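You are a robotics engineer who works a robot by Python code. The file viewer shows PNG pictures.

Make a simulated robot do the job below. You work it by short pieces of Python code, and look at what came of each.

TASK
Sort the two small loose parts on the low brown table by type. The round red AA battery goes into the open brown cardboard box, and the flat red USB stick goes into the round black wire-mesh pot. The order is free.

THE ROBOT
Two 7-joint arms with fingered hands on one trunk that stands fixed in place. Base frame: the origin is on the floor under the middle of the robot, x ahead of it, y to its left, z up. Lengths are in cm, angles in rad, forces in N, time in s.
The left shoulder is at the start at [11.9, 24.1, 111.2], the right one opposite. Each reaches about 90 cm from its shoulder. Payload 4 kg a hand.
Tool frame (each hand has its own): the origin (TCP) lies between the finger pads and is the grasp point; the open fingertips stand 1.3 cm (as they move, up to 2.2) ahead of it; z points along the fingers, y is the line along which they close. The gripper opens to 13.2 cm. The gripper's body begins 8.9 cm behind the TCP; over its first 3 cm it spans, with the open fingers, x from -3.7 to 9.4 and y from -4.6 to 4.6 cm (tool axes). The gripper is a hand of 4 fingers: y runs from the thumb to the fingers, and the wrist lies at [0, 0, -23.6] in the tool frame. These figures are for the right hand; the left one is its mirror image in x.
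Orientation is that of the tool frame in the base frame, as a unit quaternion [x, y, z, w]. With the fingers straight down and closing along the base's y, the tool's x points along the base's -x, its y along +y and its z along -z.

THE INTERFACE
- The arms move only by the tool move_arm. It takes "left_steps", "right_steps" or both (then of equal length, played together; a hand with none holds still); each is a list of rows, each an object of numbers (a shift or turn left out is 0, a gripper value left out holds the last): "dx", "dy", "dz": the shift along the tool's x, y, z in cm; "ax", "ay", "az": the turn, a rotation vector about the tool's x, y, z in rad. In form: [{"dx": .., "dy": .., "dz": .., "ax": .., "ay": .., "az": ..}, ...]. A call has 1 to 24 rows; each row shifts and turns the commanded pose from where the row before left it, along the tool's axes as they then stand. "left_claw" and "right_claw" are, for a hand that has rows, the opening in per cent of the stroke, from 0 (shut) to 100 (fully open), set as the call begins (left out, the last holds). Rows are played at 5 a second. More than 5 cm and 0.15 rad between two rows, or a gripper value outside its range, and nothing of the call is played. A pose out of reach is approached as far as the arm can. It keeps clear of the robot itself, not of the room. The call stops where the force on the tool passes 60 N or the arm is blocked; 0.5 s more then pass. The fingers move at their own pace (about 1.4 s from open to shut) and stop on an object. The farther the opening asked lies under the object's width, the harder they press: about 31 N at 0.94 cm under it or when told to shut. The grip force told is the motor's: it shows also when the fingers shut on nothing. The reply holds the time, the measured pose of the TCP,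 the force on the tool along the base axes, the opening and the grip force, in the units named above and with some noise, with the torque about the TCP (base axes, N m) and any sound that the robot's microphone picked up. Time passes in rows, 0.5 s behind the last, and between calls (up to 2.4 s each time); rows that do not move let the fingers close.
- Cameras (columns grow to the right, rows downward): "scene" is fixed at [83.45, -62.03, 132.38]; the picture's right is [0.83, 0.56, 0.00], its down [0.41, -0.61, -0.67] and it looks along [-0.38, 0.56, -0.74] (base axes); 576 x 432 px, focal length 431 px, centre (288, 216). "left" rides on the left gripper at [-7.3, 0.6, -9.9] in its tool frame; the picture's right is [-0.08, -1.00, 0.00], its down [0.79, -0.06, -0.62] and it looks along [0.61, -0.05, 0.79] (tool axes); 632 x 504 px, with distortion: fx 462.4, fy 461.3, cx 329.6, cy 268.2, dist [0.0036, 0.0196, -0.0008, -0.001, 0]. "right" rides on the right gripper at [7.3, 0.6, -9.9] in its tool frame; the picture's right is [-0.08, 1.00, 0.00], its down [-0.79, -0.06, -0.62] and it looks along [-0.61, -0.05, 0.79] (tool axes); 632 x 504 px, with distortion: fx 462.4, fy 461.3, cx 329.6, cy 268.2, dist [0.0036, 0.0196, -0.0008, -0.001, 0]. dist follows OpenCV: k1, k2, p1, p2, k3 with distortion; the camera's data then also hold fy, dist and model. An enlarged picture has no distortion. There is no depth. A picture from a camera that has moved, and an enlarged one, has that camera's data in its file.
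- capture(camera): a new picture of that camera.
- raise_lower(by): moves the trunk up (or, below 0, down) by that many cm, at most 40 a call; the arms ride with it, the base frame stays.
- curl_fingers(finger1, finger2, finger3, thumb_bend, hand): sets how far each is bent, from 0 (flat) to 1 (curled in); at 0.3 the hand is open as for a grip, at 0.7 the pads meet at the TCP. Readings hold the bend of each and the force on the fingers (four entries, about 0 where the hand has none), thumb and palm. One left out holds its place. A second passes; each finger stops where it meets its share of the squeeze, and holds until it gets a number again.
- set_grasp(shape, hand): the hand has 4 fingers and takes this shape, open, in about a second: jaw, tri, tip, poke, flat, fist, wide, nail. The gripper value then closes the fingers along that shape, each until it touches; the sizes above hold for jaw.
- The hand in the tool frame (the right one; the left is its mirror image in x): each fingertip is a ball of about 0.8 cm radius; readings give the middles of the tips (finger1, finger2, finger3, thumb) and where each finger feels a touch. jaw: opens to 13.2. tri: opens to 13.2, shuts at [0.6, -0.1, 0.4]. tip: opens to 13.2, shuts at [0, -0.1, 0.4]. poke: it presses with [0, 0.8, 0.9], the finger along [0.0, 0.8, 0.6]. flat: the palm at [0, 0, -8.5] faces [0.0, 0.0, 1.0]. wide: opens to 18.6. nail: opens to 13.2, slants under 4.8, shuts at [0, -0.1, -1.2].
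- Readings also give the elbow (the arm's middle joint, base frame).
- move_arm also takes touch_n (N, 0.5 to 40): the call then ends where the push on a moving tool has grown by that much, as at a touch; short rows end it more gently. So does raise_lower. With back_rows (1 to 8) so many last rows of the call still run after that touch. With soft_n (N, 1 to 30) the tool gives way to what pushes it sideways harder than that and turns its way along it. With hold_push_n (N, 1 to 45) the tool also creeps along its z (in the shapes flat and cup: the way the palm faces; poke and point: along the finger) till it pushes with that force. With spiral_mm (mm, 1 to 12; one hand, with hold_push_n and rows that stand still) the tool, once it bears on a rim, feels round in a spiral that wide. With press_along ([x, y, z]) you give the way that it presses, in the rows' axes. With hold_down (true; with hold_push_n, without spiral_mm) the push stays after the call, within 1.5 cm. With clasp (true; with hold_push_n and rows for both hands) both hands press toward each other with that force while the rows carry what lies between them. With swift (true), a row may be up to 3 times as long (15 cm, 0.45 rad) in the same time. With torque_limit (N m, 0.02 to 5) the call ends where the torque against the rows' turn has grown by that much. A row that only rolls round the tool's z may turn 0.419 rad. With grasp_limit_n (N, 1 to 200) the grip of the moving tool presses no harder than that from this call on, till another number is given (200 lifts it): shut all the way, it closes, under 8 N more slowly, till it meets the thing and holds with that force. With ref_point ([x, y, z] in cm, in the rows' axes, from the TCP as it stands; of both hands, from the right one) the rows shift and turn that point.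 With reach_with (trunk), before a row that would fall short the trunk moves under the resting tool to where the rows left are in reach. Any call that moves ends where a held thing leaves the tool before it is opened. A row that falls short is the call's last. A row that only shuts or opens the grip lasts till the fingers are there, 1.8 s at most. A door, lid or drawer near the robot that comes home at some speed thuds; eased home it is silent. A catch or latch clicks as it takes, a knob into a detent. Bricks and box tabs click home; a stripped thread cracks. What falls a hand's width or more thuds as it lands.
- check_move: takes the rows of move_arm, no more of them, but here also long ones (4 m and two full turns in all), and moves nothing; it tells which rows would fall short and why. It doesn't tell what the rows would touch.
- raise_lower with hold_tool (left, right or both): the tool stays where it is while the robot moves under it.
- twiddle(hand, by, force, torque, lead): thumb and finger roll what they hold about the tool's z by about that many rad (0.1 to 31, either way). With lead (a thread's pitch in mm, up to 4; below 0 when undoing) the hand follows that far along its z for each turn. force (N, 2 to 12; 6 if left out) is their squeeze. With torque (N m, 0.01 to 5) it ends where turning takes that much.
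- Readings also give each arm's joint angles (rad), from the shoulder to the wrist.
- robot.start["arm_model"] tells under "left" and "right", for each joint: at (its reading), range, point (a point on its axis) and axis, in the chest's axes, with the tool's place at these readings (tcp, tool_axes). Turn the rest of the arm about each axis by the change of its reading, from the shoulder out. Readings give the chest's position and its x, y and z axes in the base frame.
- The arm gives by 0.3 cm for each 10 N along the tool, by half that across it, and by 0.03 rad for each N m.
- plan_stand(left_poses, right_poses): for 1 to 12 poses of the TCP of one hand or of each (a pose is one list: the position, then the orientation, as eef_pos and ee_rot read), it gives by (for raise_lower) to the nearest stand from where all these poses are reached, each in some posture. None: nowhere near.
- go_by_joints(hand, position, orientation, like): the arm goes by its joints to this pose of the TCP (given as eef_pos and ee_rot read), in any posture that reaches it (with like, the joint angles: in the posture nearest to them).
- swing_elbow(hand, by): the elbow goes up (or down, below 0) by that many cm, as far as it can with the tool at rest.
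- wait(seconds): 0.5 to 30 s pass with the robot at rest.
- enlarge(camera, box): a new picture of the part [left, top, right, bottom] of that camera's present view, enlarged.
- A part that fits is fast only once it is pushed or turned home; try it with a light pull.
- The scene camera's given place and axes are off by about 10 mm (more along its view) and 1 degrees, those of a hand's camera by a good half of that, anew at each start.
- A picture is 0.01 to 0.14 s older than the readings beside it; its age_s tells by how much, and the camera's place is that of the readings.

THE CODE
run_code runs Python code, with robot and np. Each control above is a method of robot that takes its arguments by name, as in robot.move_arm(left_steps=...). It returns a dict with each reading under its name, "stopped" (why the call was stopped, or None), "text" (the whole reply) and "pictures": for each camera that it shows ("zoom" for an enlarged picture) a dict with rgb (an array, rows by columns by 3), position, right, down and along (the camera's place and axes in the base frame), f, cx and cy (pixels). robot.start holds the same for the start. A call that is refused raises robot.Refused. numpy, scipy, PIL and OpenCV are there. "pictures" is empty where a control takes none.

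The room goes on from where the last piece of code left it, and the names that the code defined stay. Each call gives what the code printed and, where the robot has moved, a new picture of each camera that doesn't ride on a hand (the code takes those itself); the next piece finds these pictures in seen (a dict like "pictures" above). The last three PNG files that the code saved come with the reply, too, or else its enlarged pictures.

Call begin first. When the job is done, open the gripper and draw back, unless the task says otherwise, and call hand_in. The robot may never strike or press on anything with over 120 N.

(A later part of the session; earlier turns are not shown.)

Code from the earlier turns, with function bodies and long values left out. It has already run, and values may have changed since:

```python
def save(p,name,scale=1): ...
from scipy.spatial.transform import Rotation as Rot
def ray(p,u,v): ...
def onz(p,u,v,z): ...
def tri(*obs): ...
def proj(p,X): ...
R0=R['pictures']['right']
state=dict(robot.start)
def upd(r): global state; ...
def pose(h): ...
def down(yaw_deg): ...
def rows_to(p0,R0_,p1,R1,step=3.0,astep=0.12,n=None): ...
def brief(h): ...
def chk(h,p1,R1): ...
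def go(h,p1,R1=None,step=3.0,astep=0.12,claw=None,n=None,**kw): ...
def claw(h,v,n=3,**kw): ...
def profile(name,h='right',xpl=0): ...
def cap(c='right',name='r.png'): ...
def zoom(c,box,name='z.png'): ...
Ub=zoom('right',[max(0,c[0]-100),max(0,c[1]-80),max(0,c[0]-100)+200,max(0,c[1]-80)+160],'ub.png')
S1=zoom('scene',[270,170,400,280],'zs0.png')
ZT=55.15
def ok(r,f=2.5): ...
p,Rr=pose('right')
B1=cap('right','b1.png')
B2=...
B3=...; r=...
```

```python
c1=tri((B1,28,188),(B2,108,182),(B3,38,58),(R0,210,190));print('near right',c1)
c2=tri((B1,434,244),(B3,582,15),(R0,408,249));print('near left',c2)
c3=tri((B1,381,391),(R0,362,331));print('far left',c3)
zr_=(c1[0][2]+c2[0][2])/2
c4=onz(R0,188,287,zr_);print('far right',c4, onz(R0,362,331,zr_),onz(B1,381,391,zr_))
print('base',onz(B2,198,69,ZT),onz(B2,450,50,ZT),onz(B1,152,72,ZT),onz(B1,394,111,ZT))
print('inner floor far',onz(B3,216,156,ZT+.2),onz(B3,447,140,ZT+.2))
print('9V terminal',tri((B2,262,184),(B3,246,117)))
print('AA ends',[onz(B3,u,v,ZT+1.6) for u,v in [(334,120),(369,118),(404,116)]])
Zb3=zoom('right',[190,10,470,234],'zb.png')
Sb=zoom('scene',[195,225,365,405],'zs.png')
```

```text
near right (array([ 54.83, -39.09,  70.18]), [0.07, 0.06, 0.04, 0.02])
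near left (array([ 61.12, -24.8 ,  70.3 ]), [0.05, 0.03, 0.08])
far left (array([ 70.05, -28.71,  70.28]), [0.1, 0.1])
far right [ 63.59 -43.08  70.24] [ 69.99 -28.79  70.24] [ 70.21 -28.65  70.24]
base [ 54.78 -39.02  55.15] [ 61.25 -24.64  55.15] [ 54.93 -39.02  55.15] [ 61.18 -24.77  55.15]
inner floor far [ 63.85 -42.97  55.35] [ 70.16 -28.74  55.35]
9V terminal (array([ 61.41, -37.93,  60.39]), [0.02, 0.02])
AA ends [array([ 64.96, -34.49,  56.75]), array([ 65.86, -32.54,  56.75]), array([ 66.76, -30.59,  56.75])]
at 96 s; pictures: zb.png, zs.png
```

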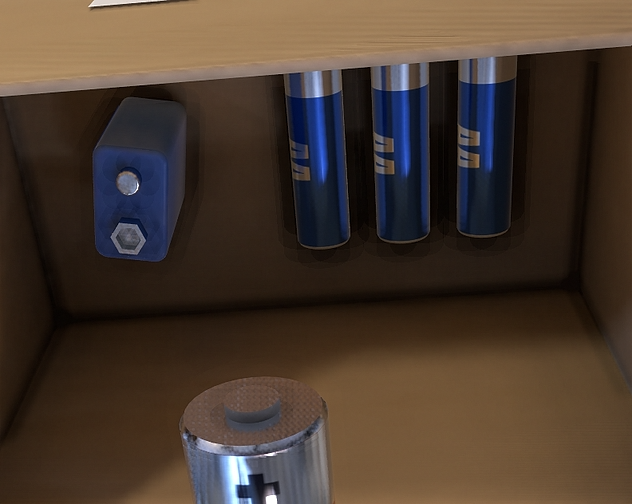

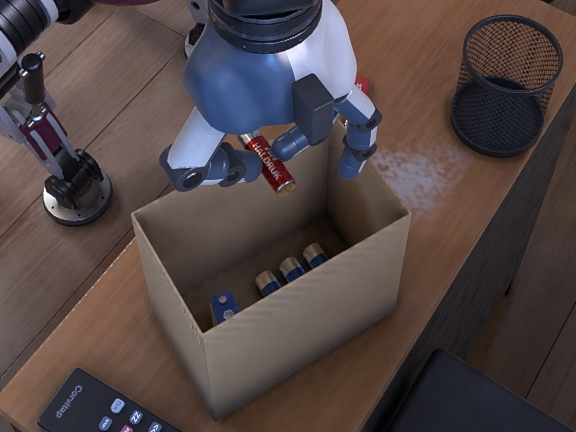

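```python
def onx(P,u,v,xp,h='right',ps=None):
    p,Rr=ps if ps is not None else pose(h)
    o,d=ray(P,u,v);o=Rr.inv().apply(o-p);d=Rr.inv().apply(d)
    return o+d*(xp-o[0])/d[0]
for nm,u,v,xp in [('thumb IP',170,307,1.05),('thumb MCP',3,385,1.15),('f2 DIP',460,266,.85),('f2 PIP',607,345,.95),('f1 DIP',608,152,3.15)]:
    print(nm,onx(B3,u,v,xp))
print('battery nub',onx(B3,302,191,2.55))
# side view of the hand from the scene camera (earlier pose, yaw 46.5, touching table)
ps=(np.array([55.93,-5.44,56.49]),Rot.from_quat([-0.392,0.92,0.002,0.003]))
def ony(P,u,v,yp,ps,off=np.zeros(3)):
    p,Rr=ps
    o,d=ray(P,u,v);o=Rr.inv().apply(o+off-p);d=Rr.inv().apply(d)
    return o+d*(yp-o[1])/d[1]
print('thumb tip',ony(S1,252,315,-3.2,ps),'f1 tip',ony(S1,185,232,3.05,ps))
for nm,u,v,yp in [('cam low',98,160,0),('cam in',122,140,0),('cam out',70,120,0),('stalk lo',150,138,0),('stalk root',180,136,0),('block lo',355,130,-1),('block in',330,133,-1)]:
    print(nm,ony(S1,u,v,yp,ps))
save(S1['rgb'][40:340,40:400],'z.png',2.5)
for yw in (-24,156):
    print(yw);chk('right',[61.8,-35.5,75],down(yw))
print(state.get("right joints allow a turn about the tool's z of"),state['right_joint angles'])
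```

```text
thumb IP [ 1.05 -3.27 -2.56]
thumb MCP [ 1.15 -5.71 -4.52]
f2 DIP [ 0.85  3.08 -1.51]
f2 PIP [ 0.95  5.07 -4.15]
f1 DIP [ 3.15  5.9  -1.01]
battery nub [ 2.55 -0.37 -0.62]
thumb tip [ 1.11 -3.2  -0.16] f1 tip [ 3.47  3.05 -0.82]
cam low [  9.22   0.   -11.53]
cam in [  7.94   0.   -12.75]
cam out [ 10.63   0.   -14.83]
stalk lo [  6.45   0.   -12.56]
stalk root [  4.84   0.   -12.35]
block lo [ -4.43  -1.   -11.72]
block in [ -3.05  -1.   -11.81]
-24
every row is in reach
right fingertips at the last pose, as now bent (base frame): [[62.2, -29.2, 73.9], [62.4, -34.4, 76.0], [65.9, -32.2, 73.9], [61.3, -36.9, 76.1]]
156
right hand would fall short: row 11, 12 (row 11: joint 7 at its end (1 is at the shoulder); short by 0.2 cm and 0.262 rad; another posture of the arm reaches the last pose; with reach_with the robot looks for a place from which the rows are in reach)
right fingertips at the last pose, as now bent (base frame): [[61.6, -41.6, 73.9], [61.4, -36.4, 76.0], [57.9, -38.6, 73.9], [62.6, -33.9, 76.1]]
[3.491, -2.618] [2.69, 1.0, 0.857, 1.885, -1.391, -1.237, -0.398]
at 96 s; pictures: scene, z.png
```

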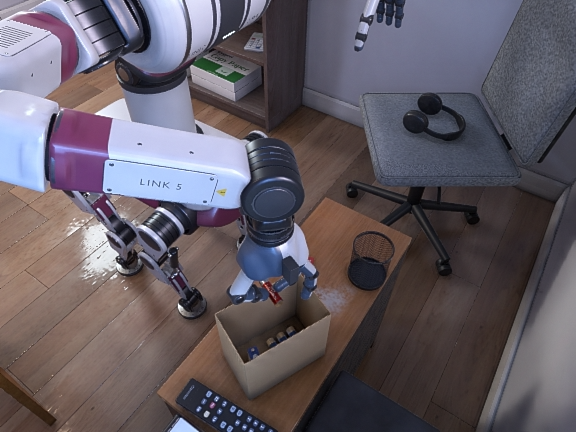

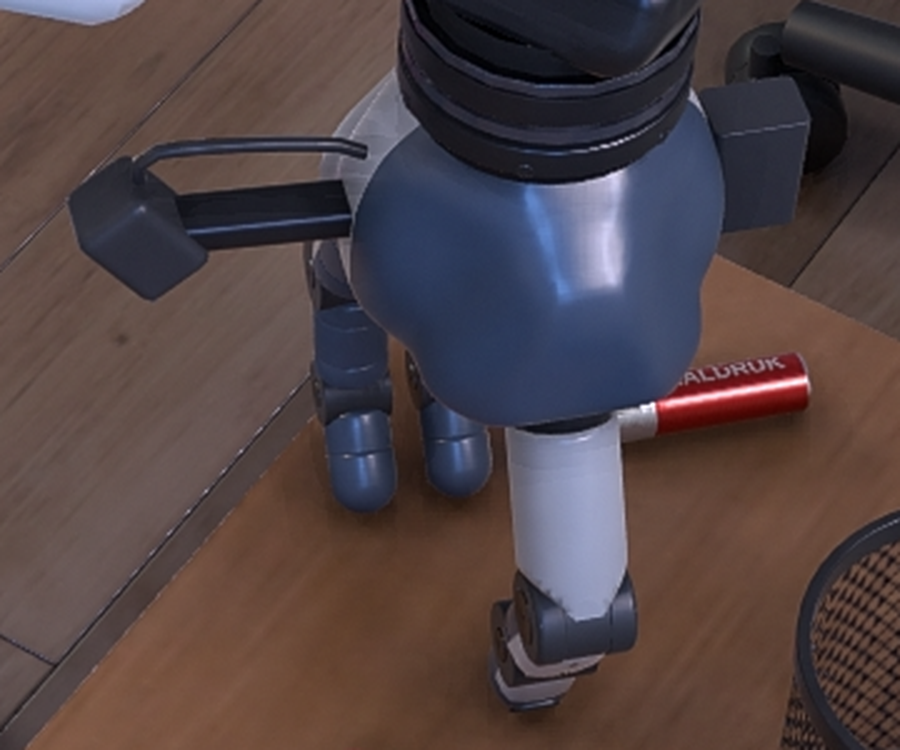

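```python
BC=np.array([62.42,-33.9,0]);ey=np.array([0.403,0.915,0]);ex=np.array([-0.915,0.403,0])
Rbox=down(-23.8)*Rot.from_rotvec([np.radians(17),0,0])
def tcp_for(a,b,z,Rr=Rbox,off=(0,-0.2,-1.0)):
    return BC+a*ey+b*ex+[0,0,z]-Rr.apply(off)
def where():
    p,Rr=pose('right');X=p+Rr.apply([0,-0.2,-1.0]);print('   battery a,b,z',round((X-BC)@ey,2),round((X-BC)@ex,2),round(X[2],2))
chk('right',tcp_for(-1.5,0,62),Rbox)
r=go('right',tcp_for(-1.3,0,77),Rbox,step=1.2,astep=0.05);where()
if ok(r):
    r=go('right',tcp_for(-1.3,0,71),Rbox,step=0.6,touch_n=2.5);where();ok(r)
B4=cap('right','b3.png')
Sb=zoom('scene',[195,225,365,405],'zs.png')
```

```text
every row is in reach
right fingertips at the last pose, as now bent (base frame): [[61.9, -29.5, 58.2], [62.4, -34.0, 61.6], [65.6, -32.4, 58.6], [61.3, -36.3, 62.5]]
right t 98.1 pos [61.86, -35.15, 75.92] rot [0.206, 0.967, -0.147, -0.032] F [-0.2, -0.1, -0.2] w 6.53 gf 3.7 ff [0.0, 3.9, 0.0, 0.0, 3.7, 0.0] stopped None
   battery a,b,z -1.26 0.01 76.93
   touch [None, [0.0, 0.53, -1.05], None, [-0.03, -0.87, -0.99]] [0.39, 0.73, 0.46, 0.52]
right t 101.0 pos [61.85, -35.18, 69.86] rot [0.203, 0.968, -0.144, -0.031] F [0.1, 0.4, 0.3] w 6.53 gf 3.3 ff [0.0, 3.9, 0.0, 0.0, 3.7, 0.0] stopped None
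   battery a,b,z -1.3 0.0 70.87
   touch [None, [-0.03, 0.52, -1.04], None, [0.04, -0.94, -0.96]] [0.39, 0.73, 0.46, 0.52]
at 101 s; pictures: scene, b3.png, zs.png
```

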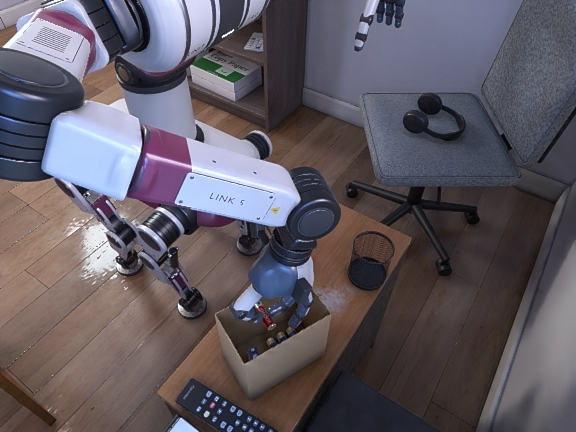

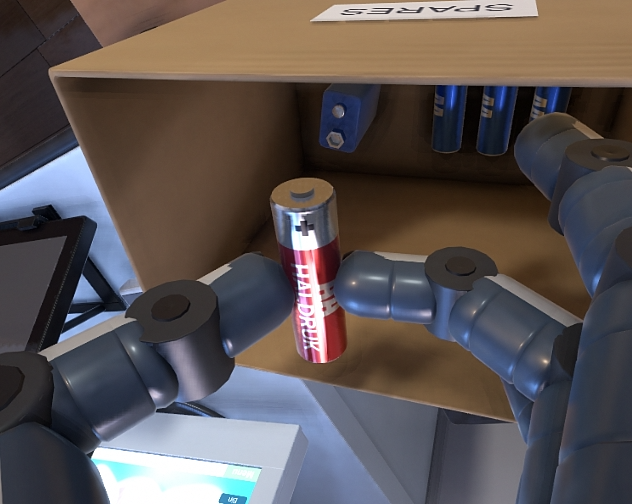

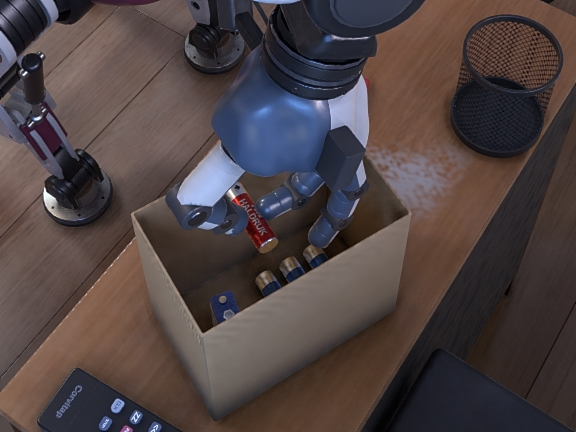

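```python
print('corner check',proj(B4,c1[0]),'seen ~ (50,70)')
r=go('right',tcp_for(-1.3,0,67),Rbox,step=0.5,touch_n=2.5);where()
Sb=zoom('scene',[195,225,365,405],'zs0.png')
if ok(r):
    r=go('right',tcp_for(-1.45,0,63.9),Rbox,step=0.4,touch_n=2.5);where();ok(r)
B5=cap('right','b3.png')
Sb=zoom('scene',[195,225,365,405],'zs.png')
```

```text
corner check [40.74 66.61] seen ~ (50,70)
right t 103.0 pos [61.93, -35.17, 66.08] rot [0.203, 0.968, -0.144, -0.031] F [0.0, -0.2, 0.0] w 6.53 gf 3.6 ff [0.0, 3.9, 0.0, 0.0, 3.8, 0.0] stopped None
   battery a,b,z -1.26 -0.06 67.09
   touch [None, [-0.03, 0.48, -1.09], None, [-0.02, -0.87, -0.96]] [0.39, 0.73, 0.46, 0.52]
right t 105.1 pos [61.8, -35.22, 62.93] rot [0.204, 0.968, -0.144, -0.031] F [0.6, -0.4, -0.9] w 6.53 gf 3.6 ff [0.1, 3.9, 0.1, 0.0, 3.7, 0.0] stopped None
   battery a,b,z -1.36 0.03 63.94
   touch [None, [-0.05, 0.49, -0.93], None, [0.08, -0.87, -1.05]] [0.39, 0.73, 0.46, 0.52]
at 105 s; pictures: scene, zs0.png, b3.png, zs.png
```

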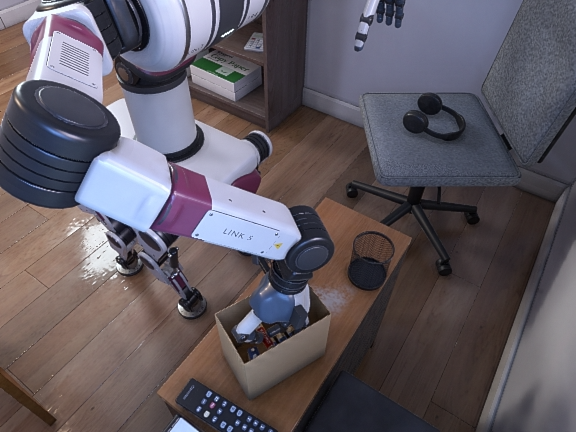

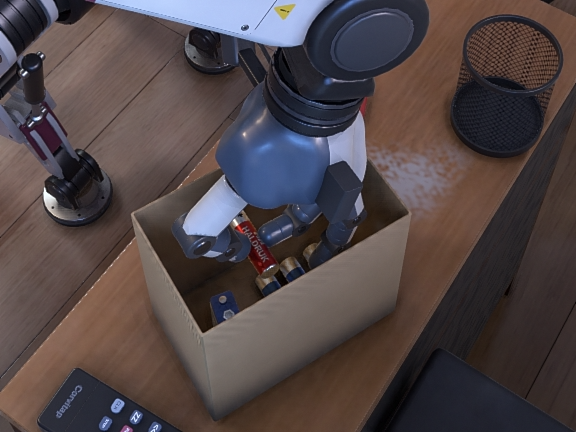

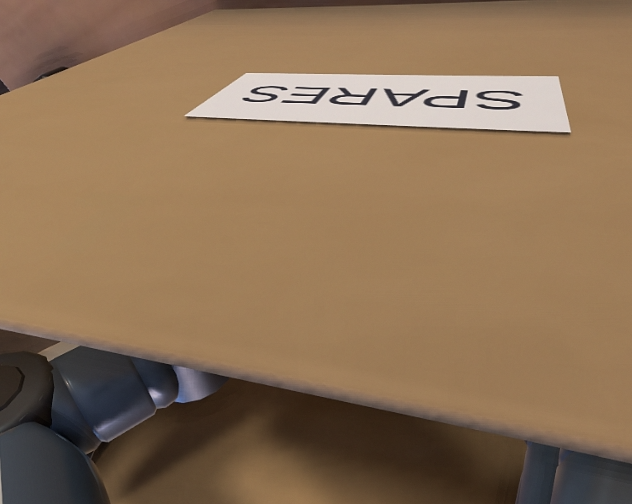

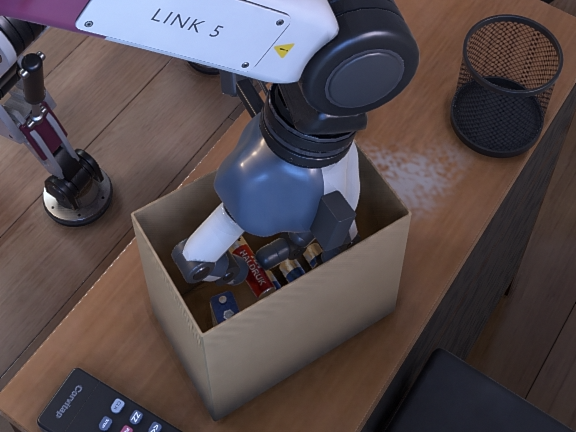

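```python
r=go('right',tcp_for(-1.65,0,62.3),Rbox,step=0.2,touch_n=2.0);where();ok(r)
r=upd(robot.wait(seconds=0.8));brief('right');where()
B5=cap('right','b3.png')
Sb=zoom('scene',[205,260,335,400],'zs.png')
```

```text
right t 107.2 pos [61.54, -35.57, 61.16] rot [0.203, 0.968, -0.144, -0.031] F [1.1, -0.4, 0.2] w 6.53 gf 4.1 ff [0.0, 3.9, 0.0, 0.0, 3.7, 0.1] stopped None
   battery a,b,z -1.78 0.13 62.17
   touch [None, [0.0, 0.54, -0.99], None, [0.01, -0.94, -0.96]] [0.39, 0.73, 0.46, 0.52]
right t 108.0 pos [61.54, -35.56, 61.15] rot [0.206, 0.967, -0.146, -0.029] F [0.3, 0.1, -1.0] w 6.53 gf 3.9 ff [0.1, 3.9, 0.1, 0.0, 3.8, 0.0] stopped None
   battery a,b,z -1.77 0.14 62.16
at 108 s; pictures: scene, b3.png, zs.png
```

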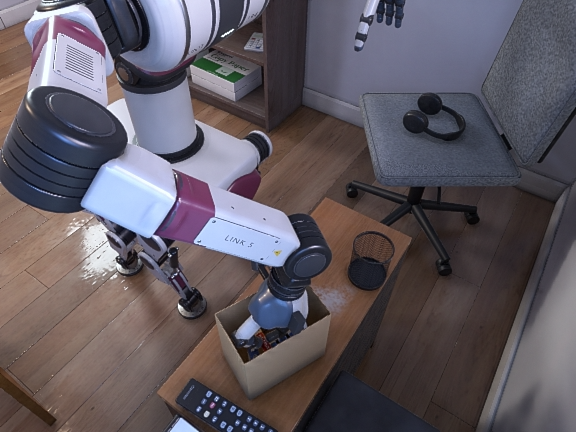

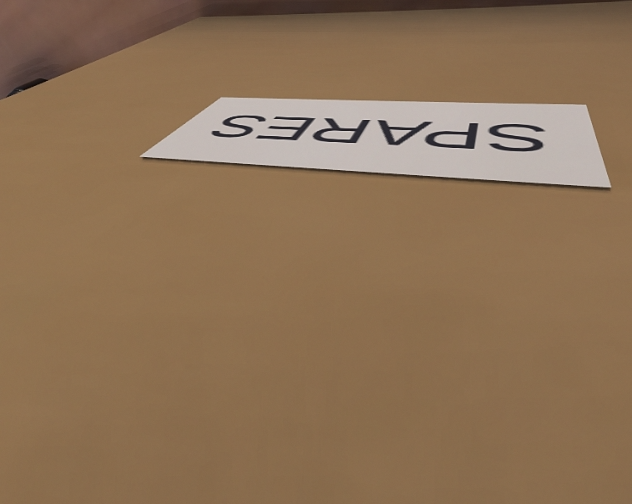

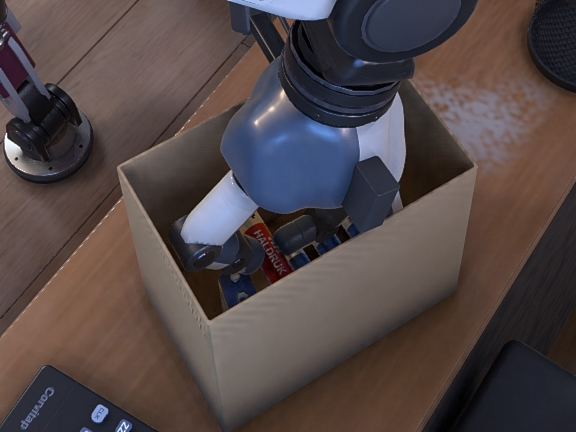

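```python
r=upd(robot.curl_fingers(finger2=0.58,hand='right'));print(r['text'])
r=upd(robot.wait(seconds=1.0));brief('right');print(state['right_fingertips'],state['right_bend'],r.get('right_touch'));print([l for l in r['text'].split('\n') if 'sound' in l or 'heard' in l])
Sb=zoom('scene',[205,260,335,400],'zs.png')
```

```text
time_s: 109.3
left_eef_pos: [46.98, 28.05, 87.94]
left_ee_rot: [0.0, 1.0, -0.002, 0.0]
left_ft_force: [0.4, -1.0, 0.1]
left_mean force: [0.12, 0.03, 0.12]
left_moment: [0.04, -0.01, 0.01]
left_grip_width: 13.21
left_gripper_force: 0.0
left_shape: jaw
left_bend: [0.3, 0.3, 0.3, 0.3]
left_finger forces: [0.1, 0.0, 0.0, 0.1, 0.1, 0.0]
left_fingertips: [[-2.34, 7.44, 0.57], [-0.04, 7.41, 0.56], [2.31, 7.44, 0.49], [-0.04, -7.69, 0.43]]
left_joint angles: [2.962, 1.21, 1.117, 2.384, 1.965, 1.587, -0.456]
left_elbow: [30.47, 55.07, 110.01]
right_eef_pos: [61.54, -35.58, 61.15]
right_ee_rot: [0.205, 0.967, -0.146, -0.03]
right_ft_force: [-0.6, 0.5, -0.4]
right_mean force: [0.08, 0.21, -0.16]
right_moment: [0.01, -0.02, -0.04]
right_grip_width: 5.7
right_gripper_force: 0.0
right_shape: fingers
right_bend: [0.45, 0.7, 0.47, 0.52]
right_finger forces: [0.0, 0.0, 0.1, 0.0, 0.0, 0.0]
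right_fingertips: [[2.36, 4.91, 0.98], [0.04, 1.4, -0.65], [-2.26, 4.45, 1.01], [-0.09, -1.68, -1.27]]
right_joint angles: [2.368, 0.744, 0.757, 1.691, -1.574, -1.173, -0.25]
right_elbow: [45.78, -45.54, 103.48]
trunk travel left (down, up): [-2.7, 32.4]
chest position: [17.57, 0.07, 101.55]
chest axes: [[0.8273, 0.0, -0.5618], [0.0, 1.0, 0.0], [0.5618, 0.0, 0.8273]]
right t 110.3 pos [61.54, -35.57, 61.15] rot [0.205, 0.967, -0.146, -0.03] F [-0.3, 0.2, 0.1] w 5.49 gf 0.0 ff [0.1, 0.0, 0.0, 0.0, 0.0, 0.1] stopped None
[[2.27, 4.64, 0.95], [-0.01, 1.7, -0.33], [-2.26, 4.45, 1.01], [-0.09, -1.68, -1.27]] [0.46, 0.68, 0.47, 0.52] None
[]
at 110 s; pictures: scene, zs.png
```

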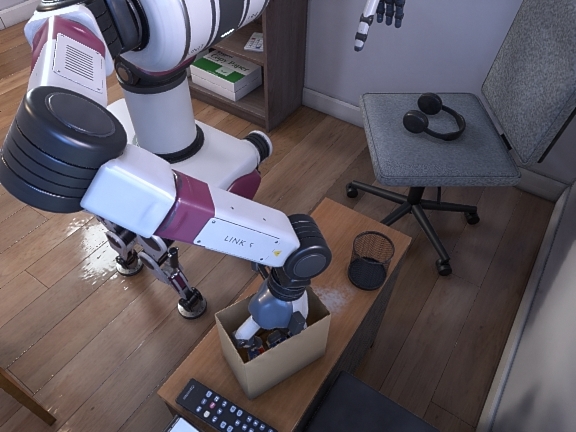

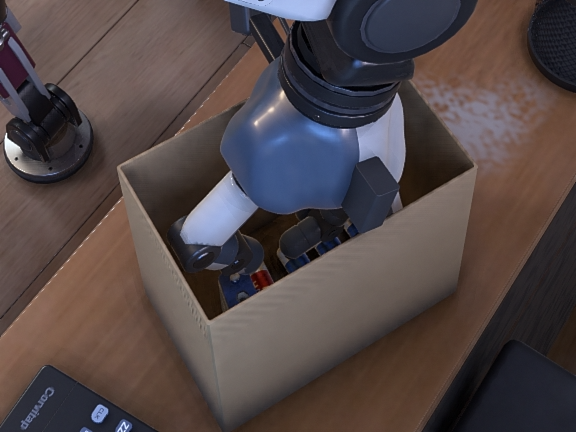

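```python
r=go('right',tcp_for(-1.35,0,65),Rbox,step=0.6,touch_n=4);where()
if not r['stopped']:
    r=go('right',tcp_for(-1.3,0,78),Rbox,step=1.2);where()
    r=go('right',[62.3,-33.3,75],down(-24),step=1.3,astep=0.08)
    B6=cap('right','b3.png')
    Zb6=zoom('right',[190,10,470,234],'zb.png')
Sb=zoom('scene',[205,260,335,400],'zs.png')
```

```text
right t 111.9 pos [61.97, -35.1, 63.97] rot [0.205, 0.967, -0.146, -0.03] F [-0.2, 0.9, -0.7] w 5.51 gf 0.0 ff [0.0, 0.0, 0.0, 0.0, 0.0, 0.0] stopped None
   battery a,b,z -1.18 -0.07 64.98
right t 114.8 pos [61.8, -35.23, 77.19] rot [0.202, 0.968, -0.143, -0.031] F [0.6, 0.2, 0.7] w 5.51 gf 0.1 ff [0.1, 0.0, 0.0, 0.0, 0.0, 0.0] stopped None
   battery a,b,z -1.37 0.03 78.21
right t 116.0 pos [62.37, -33.38, 74.95] rot [0.209, 0.978, -0.001, 0.003] F [0.4, -1.1, -0.1] w 5.51 gf 0.0 ff [0.0, 0.0, 0.0, 0.0, 0.0, 0.0] stopped None
at 116 s; pictures: scene, b3.png, zb.png, zs.png
```

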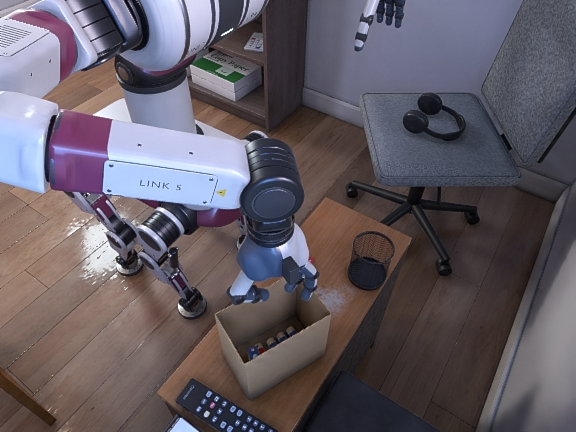

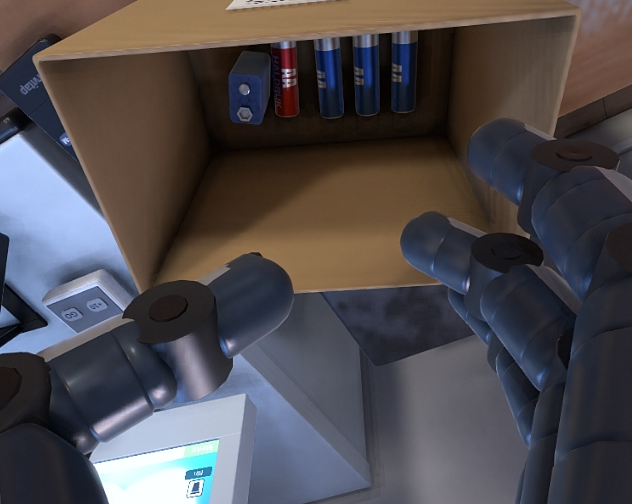

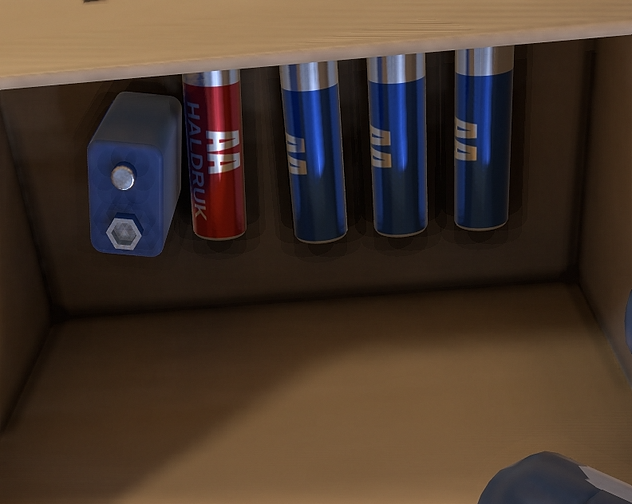

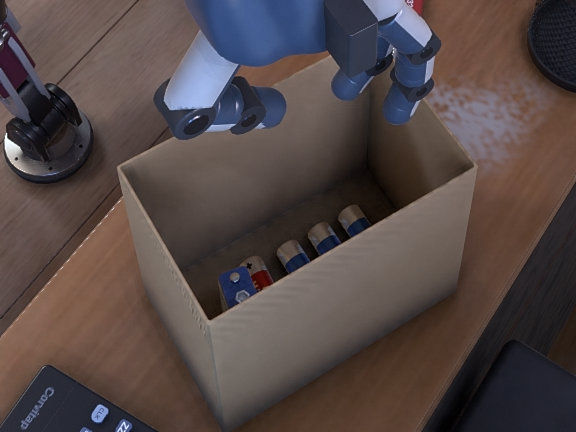

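```python
r=go('right',[61,-18,79],down(0),step=2.5)
r=upd(robot.set_grasp(shape='nail',hand='right'));claw('right',70,grasp_limit_n=200)
r=go('right',[60,-9,76],down(0),step=2.5)
P1=cap('right','p1.png')
r=go('right',[68,-9,76],down(0),step=2.5)
P2=cap('right','p2.png')
chk('right',[57,-13,72],down(115))
```

```text
right t 117.9 pos [60.96, -18.01, 78.93] rot [-0.002, 1.0, 0.0, -0.002] F [-0.3, 0.3, -0.2] w 5.51 gf 0.0 ff [0.1, 0.0, 0.0, 0.0, 0.0, 0.0] stopped None
right t 120.7 pos [60.97, -18.0, 78.92] rot [-0.002, 1.0, 0.0, -0.002] F [0.4, 0.1, 0.2] w 9.13 gf 0.1 ff [0.1, 0.1, 0.1, 0.0, 0.0, 0.0] stopped None
right t 121.9 pos [59.98, -8.85, 76.13] rot [0.003, 1.0, 0.0, 0.001] F [-0.2, -0.7, -0.4] w 9.14 gf 0.0 ff [0.1, 0.0, 0.0, 0.0, 0.0, 0.0] stopped None
right t 123.1 pos [68.13, -9.13, 76.06] rot [-0.002, 1.0, 0.001, -0.001] F [0.3, 0.8, 0.2] w 9.14 gf 0.0 ff [0.1, 0.0, 0.1, 0.1, 0.0, 0.0] stopped None
every row is in reach
right fingertips at the last pose, as now bent (base frame): [[48.5, -19.4, 73.1], [52.0, -15.3, 71.4], [46.6, -15.2, 73.1], [61.9, -10.7, 71.5]]
at 123 s; pictures: scene, p1.png, p2.png
```

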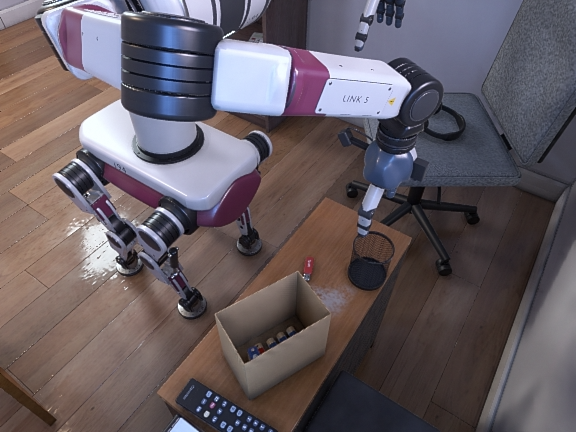

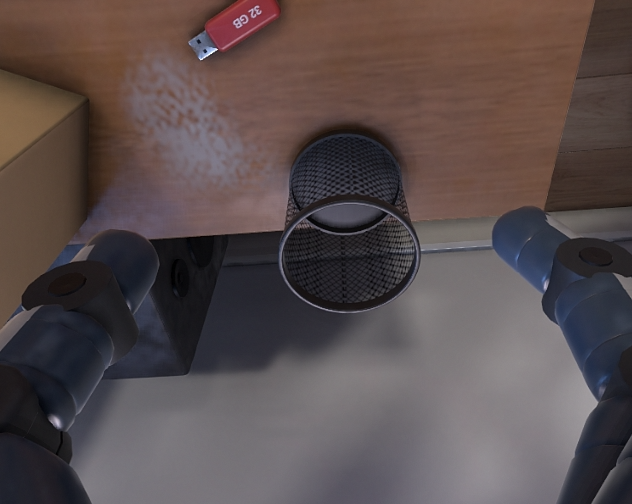

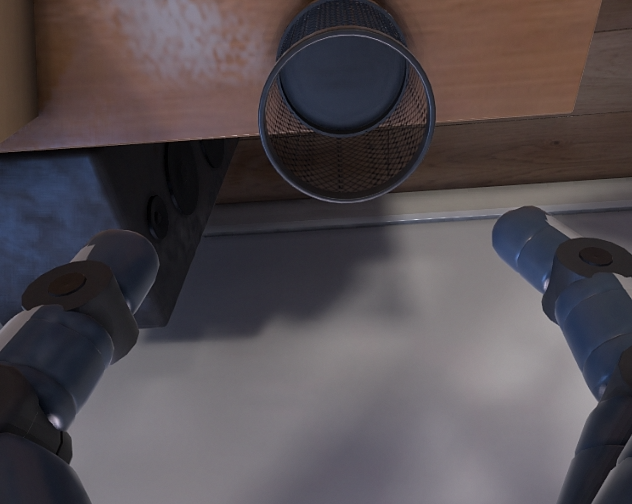

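```python
from scipy.optimize import least_squares
obs=[(P1,[(279,256),(420,252),(347,195),(350,313)]),(P2,[(259,117),(436,112),(345,26),(345,203)])]
def res(q):
    out=[]
    for P,pts in obs:
        for u,v in pts:
            X=onz(P,u,v,q[2]);out.append(np.hypot(X[0]-q[0],X[1]-q[1])-q[3])
    return out
s=least_squares(res,[68,-9,65,4]);print(s.x,s.fun);POT=s.x
r=go('right',[58,-11,76],down(60),step=2.5)
r=go('right',[55.5,-11,72],down(115),step=2.5,claw=24)
print(state['right_joint angles'],state['right_elbow'])
U1=cap('right','u1.png')
c=proj(U1,[57.5,-14,55.8]);print(c)
ZU1=zoom('right',[c[0]-110,max(0,c[1]-88),c[0]+110,max(0,c[1]-88)+176],'zu.png')
```

```text
[68.52 -8.32 65.09  4.05] [ 0.   -0.16  0.12  0.1  -0.13  0.04  0.01  0.01]
right t 125.3 pos [57.98, -10.99, 75.96] rot [-0.501, 0.865, -0.001, 0.002] F [-0.1, 0.1, 0.3] w 9.14 gf 0.0 ff [0.0, 0.0, 0.1, 0.0, 0.0, 0.0] stopped None
right t 127.2 pos [55.33, -10.81, 72.11] rot [0.842, -0.539, 0.0, -0.001] F [0.2, -0.8, -0.4] w 3.19 gf 0.1 ff [0.0, 0.1, 0.1, 0.0, 0.1, 0.0] stopped None
[2.443, 0.553, 1.105, 2.084, -1.517, -1.182, -2.108] [49.17, -39.61, 107.65]
[308.8    2.01]
at 127 s; pictures: scene, u1.png, zu.png
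```

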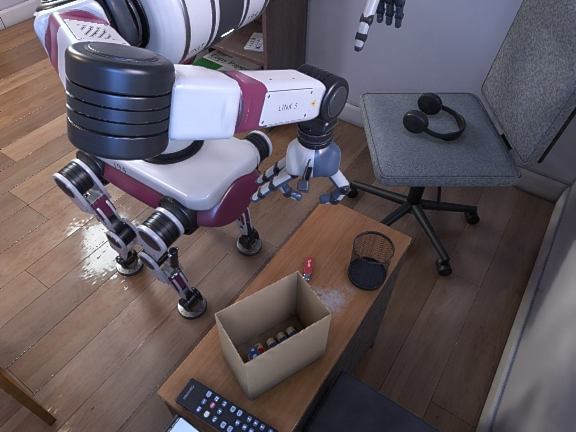

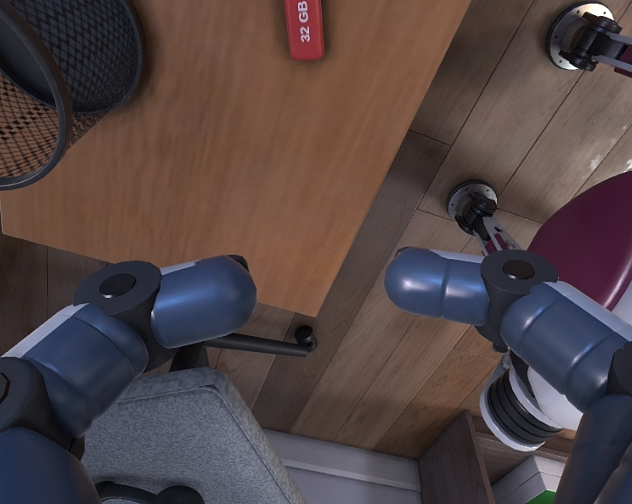

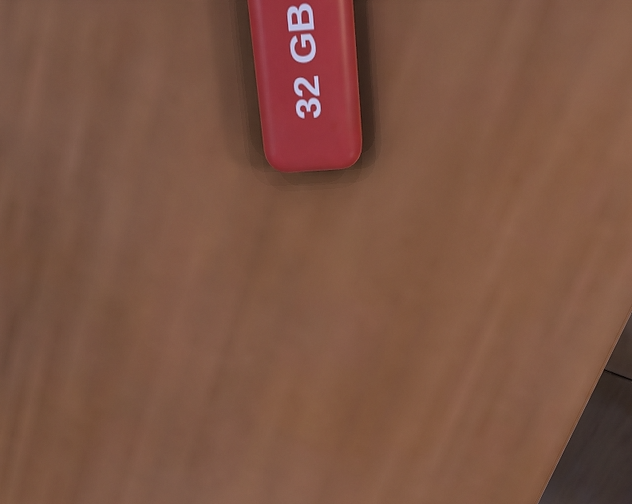

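```python
E=onz(ZU1,315,172,ZT+.6);print('end',E,onz(Ub,494,318,ZT+.6),'plug',onz(Ub,176,224,ZT+.62))
print('width',np.linalg.norm(onz(ZU1,256,70,ZT+.45)-onz(ZU1,358,64,ZT+.45)))
r=go('right',[56.6,-12.6,67.5],down(115),step=1.5,claw=22)
U2=cap('right','u1.png')
r=go('right',[56.6,-12.6,61],down(115),step=0.8,touch_n=2.5)
U3=cap('right','u2.png')
c=proj(U3,[57.5,-14,55.8]);print(c)
ZU3=zoom('right',[c[0]-140,max(0,c[1]-112),c[0]+140,max(0,c[1]-112)+224],'zu.png')
Sb=zoom('scene',[260,185,410,305],'zs.png')
```

```text
end [ 56.7  -11.43  55.75] [ 56.47 -11.71  55.75] plug [ 58.92 -16.84  55.77]
width 1.8086328619669325
right t 128.5 pos [56.59, -12.8, 67.32] rot [0.844, -0.537, 0.0, 0.0] F [0.1, 0.8, -1.2] w 2.83 gf 0.1 ff [0.0, 0.0, 0.0, 0.0, 0.1, 0.0] stopped None
right t 131.4 pos [56.66, -12.72, 60.95] rot [0.844, -0.537, 0.0, 0.0] F [0.4, 0.5, 0.9] w 2.83 gf 0.0 ff [0.1, 0.0, 0.0, 0.0, 0.0, 0.0] stopped None
[322.37 125.44]
at 131 s; pictures: scene, u2.png, zu.png, zs.png
```

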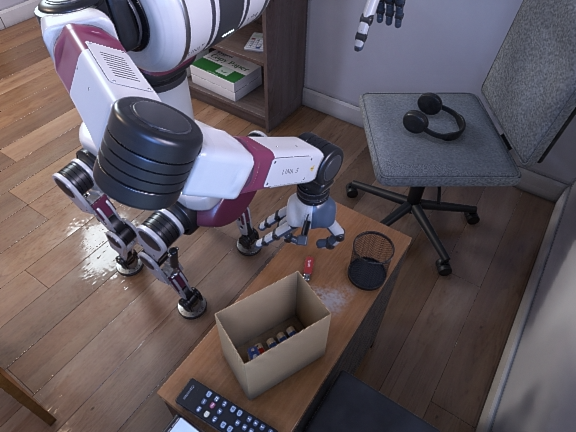

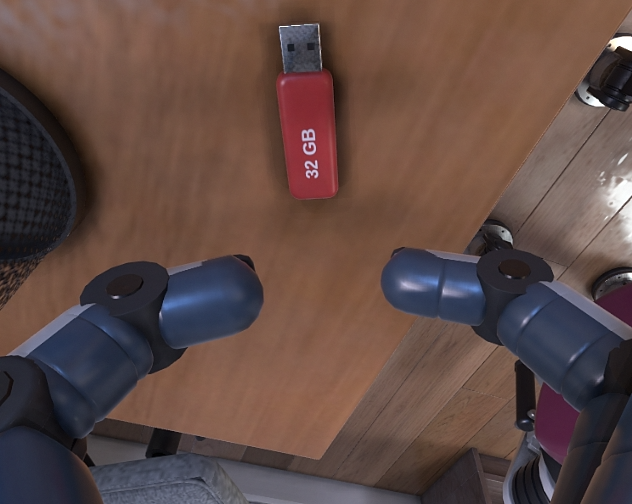

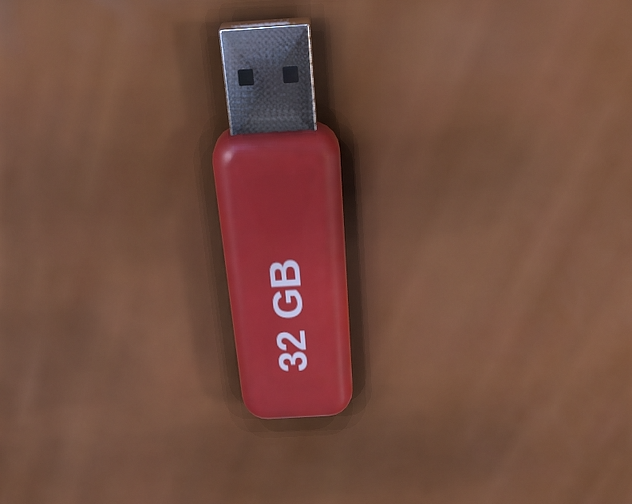

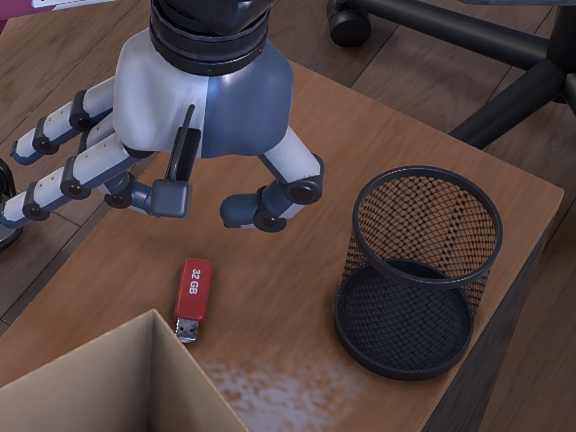

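```python
E=onz(ZU3,298,416,ZT+.62);Pp=onz(ZU3,264,27,ZT+.62);d=(E-Pp)/np.linalg.norm(E-Pp);yaw=np.degrees(np.arctan2(d[1],d[0]))
print(E,Pp,np.linalg.norm(E-Pp),yaw)
G=E-1.25*d
Rg_=down(yaw)
T=G-Rg_.apply([0,-0.1,0])
th=T+Rg_.apply([0,-6.2,0]);print('T',T,'thumb clearance',np.hypot(*(th[:2]-POT[:2]))-POT[3]-1.1)
cm=T+Rg_.apply([9.4,0,0]);print('camera a',(cm-BC)@ey,'(wall at 7.8)')
go('right',[T[0],T[1],57.5],Rg_,step=0.7,touch_n=2.5)
U4=cap('right','u1.png')
if not state['stopped']: go('right',[T[0],T[1],55.35],Rg_,step=0.35,touch_n=2.5)
U5=cap('right','u2.png')
Sb=zoom('scene',[260,185,410,305],'zs.png')
```

```text
[ 56.84 -11.31  55.77] [ 59.16 -16.56  55.77] 5.741833169224615 113.85881839651657
T [ 57.25 -12.49  55.77] thumb clearance 0.6905856951220426
camera a 11.173302098754036 (wall at 7.8)
right t 133.3 pos [57.26, -12.4, 57.56] rot [0.839, -0.545, 0.0, 0.0] F [-0.5, -0.5, -0.5] w 2.83 gf 0.0 ff [0.1, 0.1, 0.0, 0.0, 0.1, 0.0] stopped None
right t 135.0 pos [57.29, -12.51, 55.48] rot [0.836, -0.548, 0.0, 0.001] F [-0.2, -0.7, 0.6] w 2.83 gf 0.1 ff [0.1, 0.0, 0.0, 0.1, 0.1, 0.1] stopped None
at 135 s; pictures: scene, u1.png, u2.png, zs.png
```

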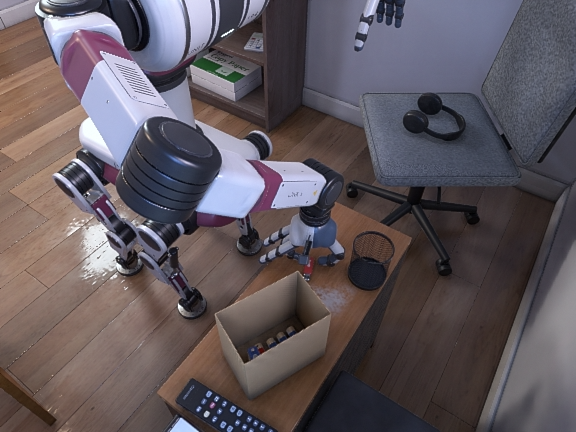

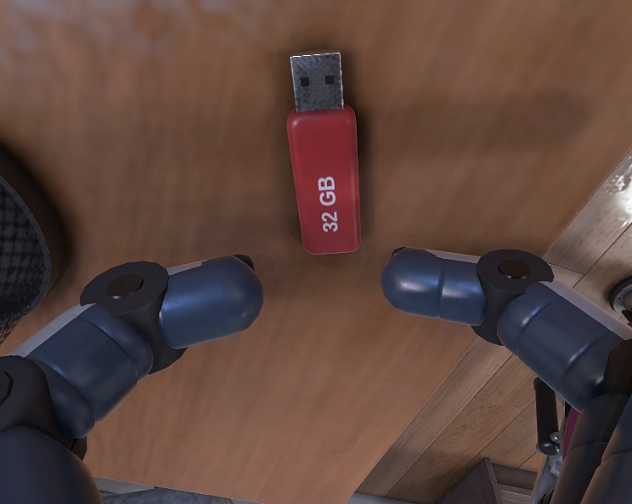

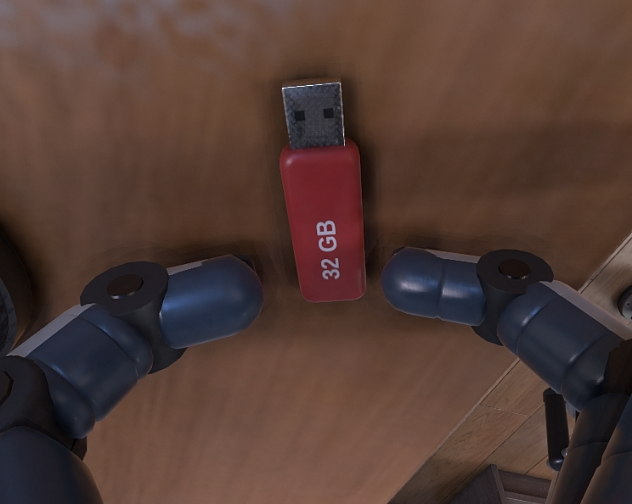

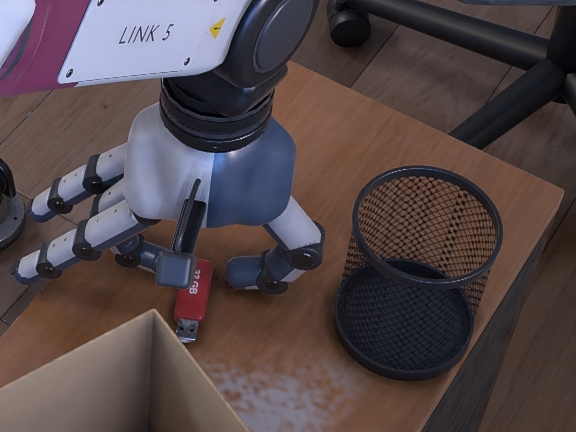

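```python
r=upd(robot.move_arm(right_steps=[{'dy':0.15,'dx':0.05,'dz':0.1}]));brief('right')
r=upd(robot.move_arm(right_steps=[{'dz':0}]*9,hold_push_n=3));brief('right');print(state['right_fingertips'],r.get('right_touch'))
U5=cap('right','u1.png')
r=upd(robot.move_arm(right_steps=[{'dz':0}]*6,hold_push_n=3,right_claw=0,grasp_limit_n=5));brief('right');print(state['right_fingertips'],r.get('right_touch'))
U6=cap('right','u2.png')
```

```text
right t 135.5 pos [57.18, -12.51, 55.27] rot [0.836, -0.548, 0.0, 0.001] F [-1.0, -0.2, -0.2] w 2.83 gf 0.1 ff [0.0, 0.0, 0.1, 0.0, 0.1, 0.1] stopped None
right t 137.7 pos [57.19, -12.57, 54.63] rot [0.836, -0.548, 0.0, 0.001] F [-0.6, -1.7, 3.5] w 2.93 gf 0.0 ff [0.0, 2.4, 0.0, 0.1, 0.6, 0.1] stopped None
[[2.28, 10.14, -1.12], [0.05, 2.25, -1.13], [-2.22, 10.38, -1.35], [0.01, -2.37, -1.31]] [None, [0.02, 1.82, -0.28], None, [-0.03, -2.44, -0.31]]
right t 139.3 pos [57.01, -12.62, 54.75] rot [0.836, -0.549, -0.001, 0.002] F [-1.6, -0.9, 3.0] w 1.44 gf 5.1 ff [2.8, 3.7, 0.0, 0.0, 4.2, 0.1] stopped None
[[2.28, 9.59, -0.66], [-0.08, 1.27, -1.03], [-2.32, 9.16, -0.27], [0.06, -1.8, -1.27]] [[2.54, 9.09, -0.29], [-0.01, 0.74, -1.05], None, [0.09, -1.16, -1.13]]
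at 139 s; pictures: scene, u1.png, u2.png
```

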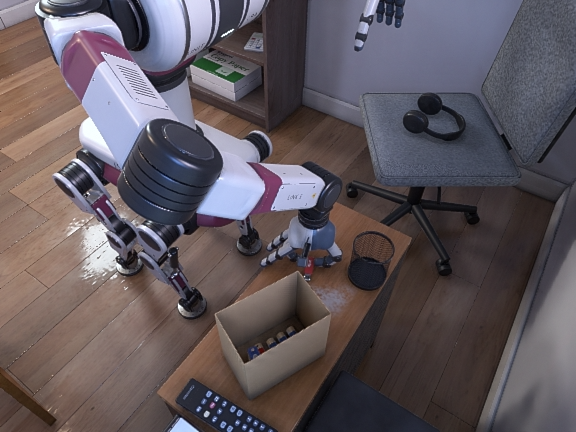

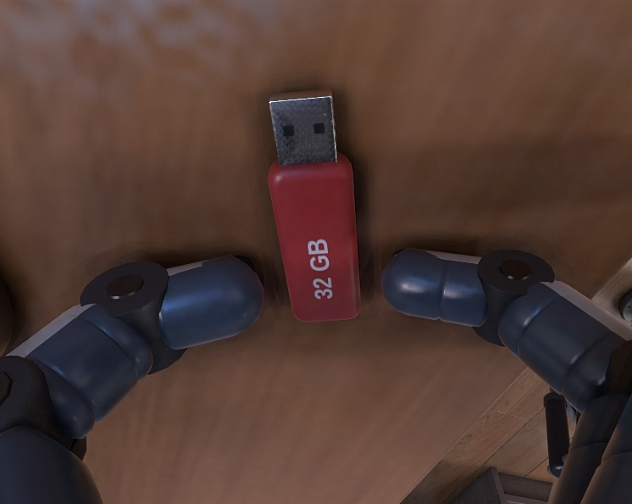

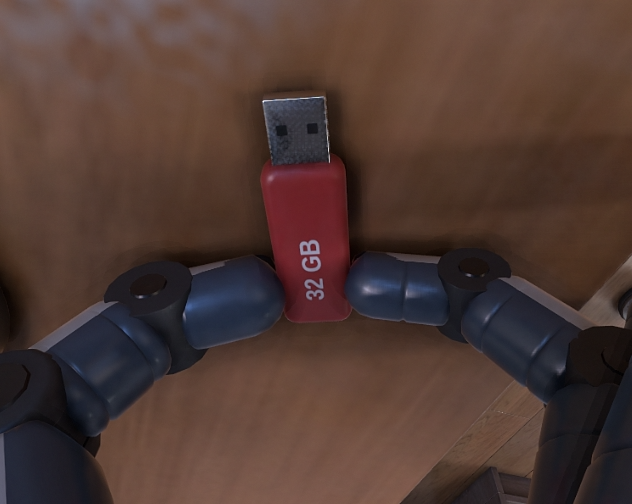

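```python
r=upd(robot.move_arm(right_steps=[{'dz':-0.8}]*3));brief('right');print(state['right_fingertips'],r.get('right_touch'))
U7=cap('right','u1.png')
r=upd(robot.wait(seconds=2));brief('right');print(state['right_fingertips'],r.get('right_touch'),state['right_bend'])
U8=cap('right','u2.png')
Sb=zoom('scene',[270,220,350,300],'zs.png')
```

```text
right t 140.3 pos [57.19, -12.6, 57.1] rot [0.836, -0.548, 0.0, 0.0] F [0.2, -0.1, -0.4] w 1.39 gf 5.2 ff [0.0, 3.8, 0.0, 0.1, 3.9, 0.0] stopped None
[[2.26, 8.94, -0.18], [-0.08, 1.27, -1.03], [-2.33, 8.68, -0.02], [0.06, -1.8, -1.27]] [None, [-0.04, 0.74, -1.07], None, [0.01, -1.06, -1.15]]
right t 142.3 pos [57.2, -12.61, 57.11] rot [0.836, -0.548, 0.0, 0.001] F [-0.3, -0.2, 0.7] w 1.39 gf 4.9 ff [0.0, 3.9, 0.0, 0.1, 3.9, 0.1] stopped None
[[2.26, 8.94, -0.18], [-0.08, 1.27, -1.03], [-2.33, 8.68, -0.02], [0.06, -1.8, -1.27]] [None, [-0.03, 0.61, -1.11], None, [-0.01, -1.13, -1.17]] [0.13, 0.72, 0.17, 0.54]
at 142 s; pictures: scene, u1.png, u2.png, zs.png
```

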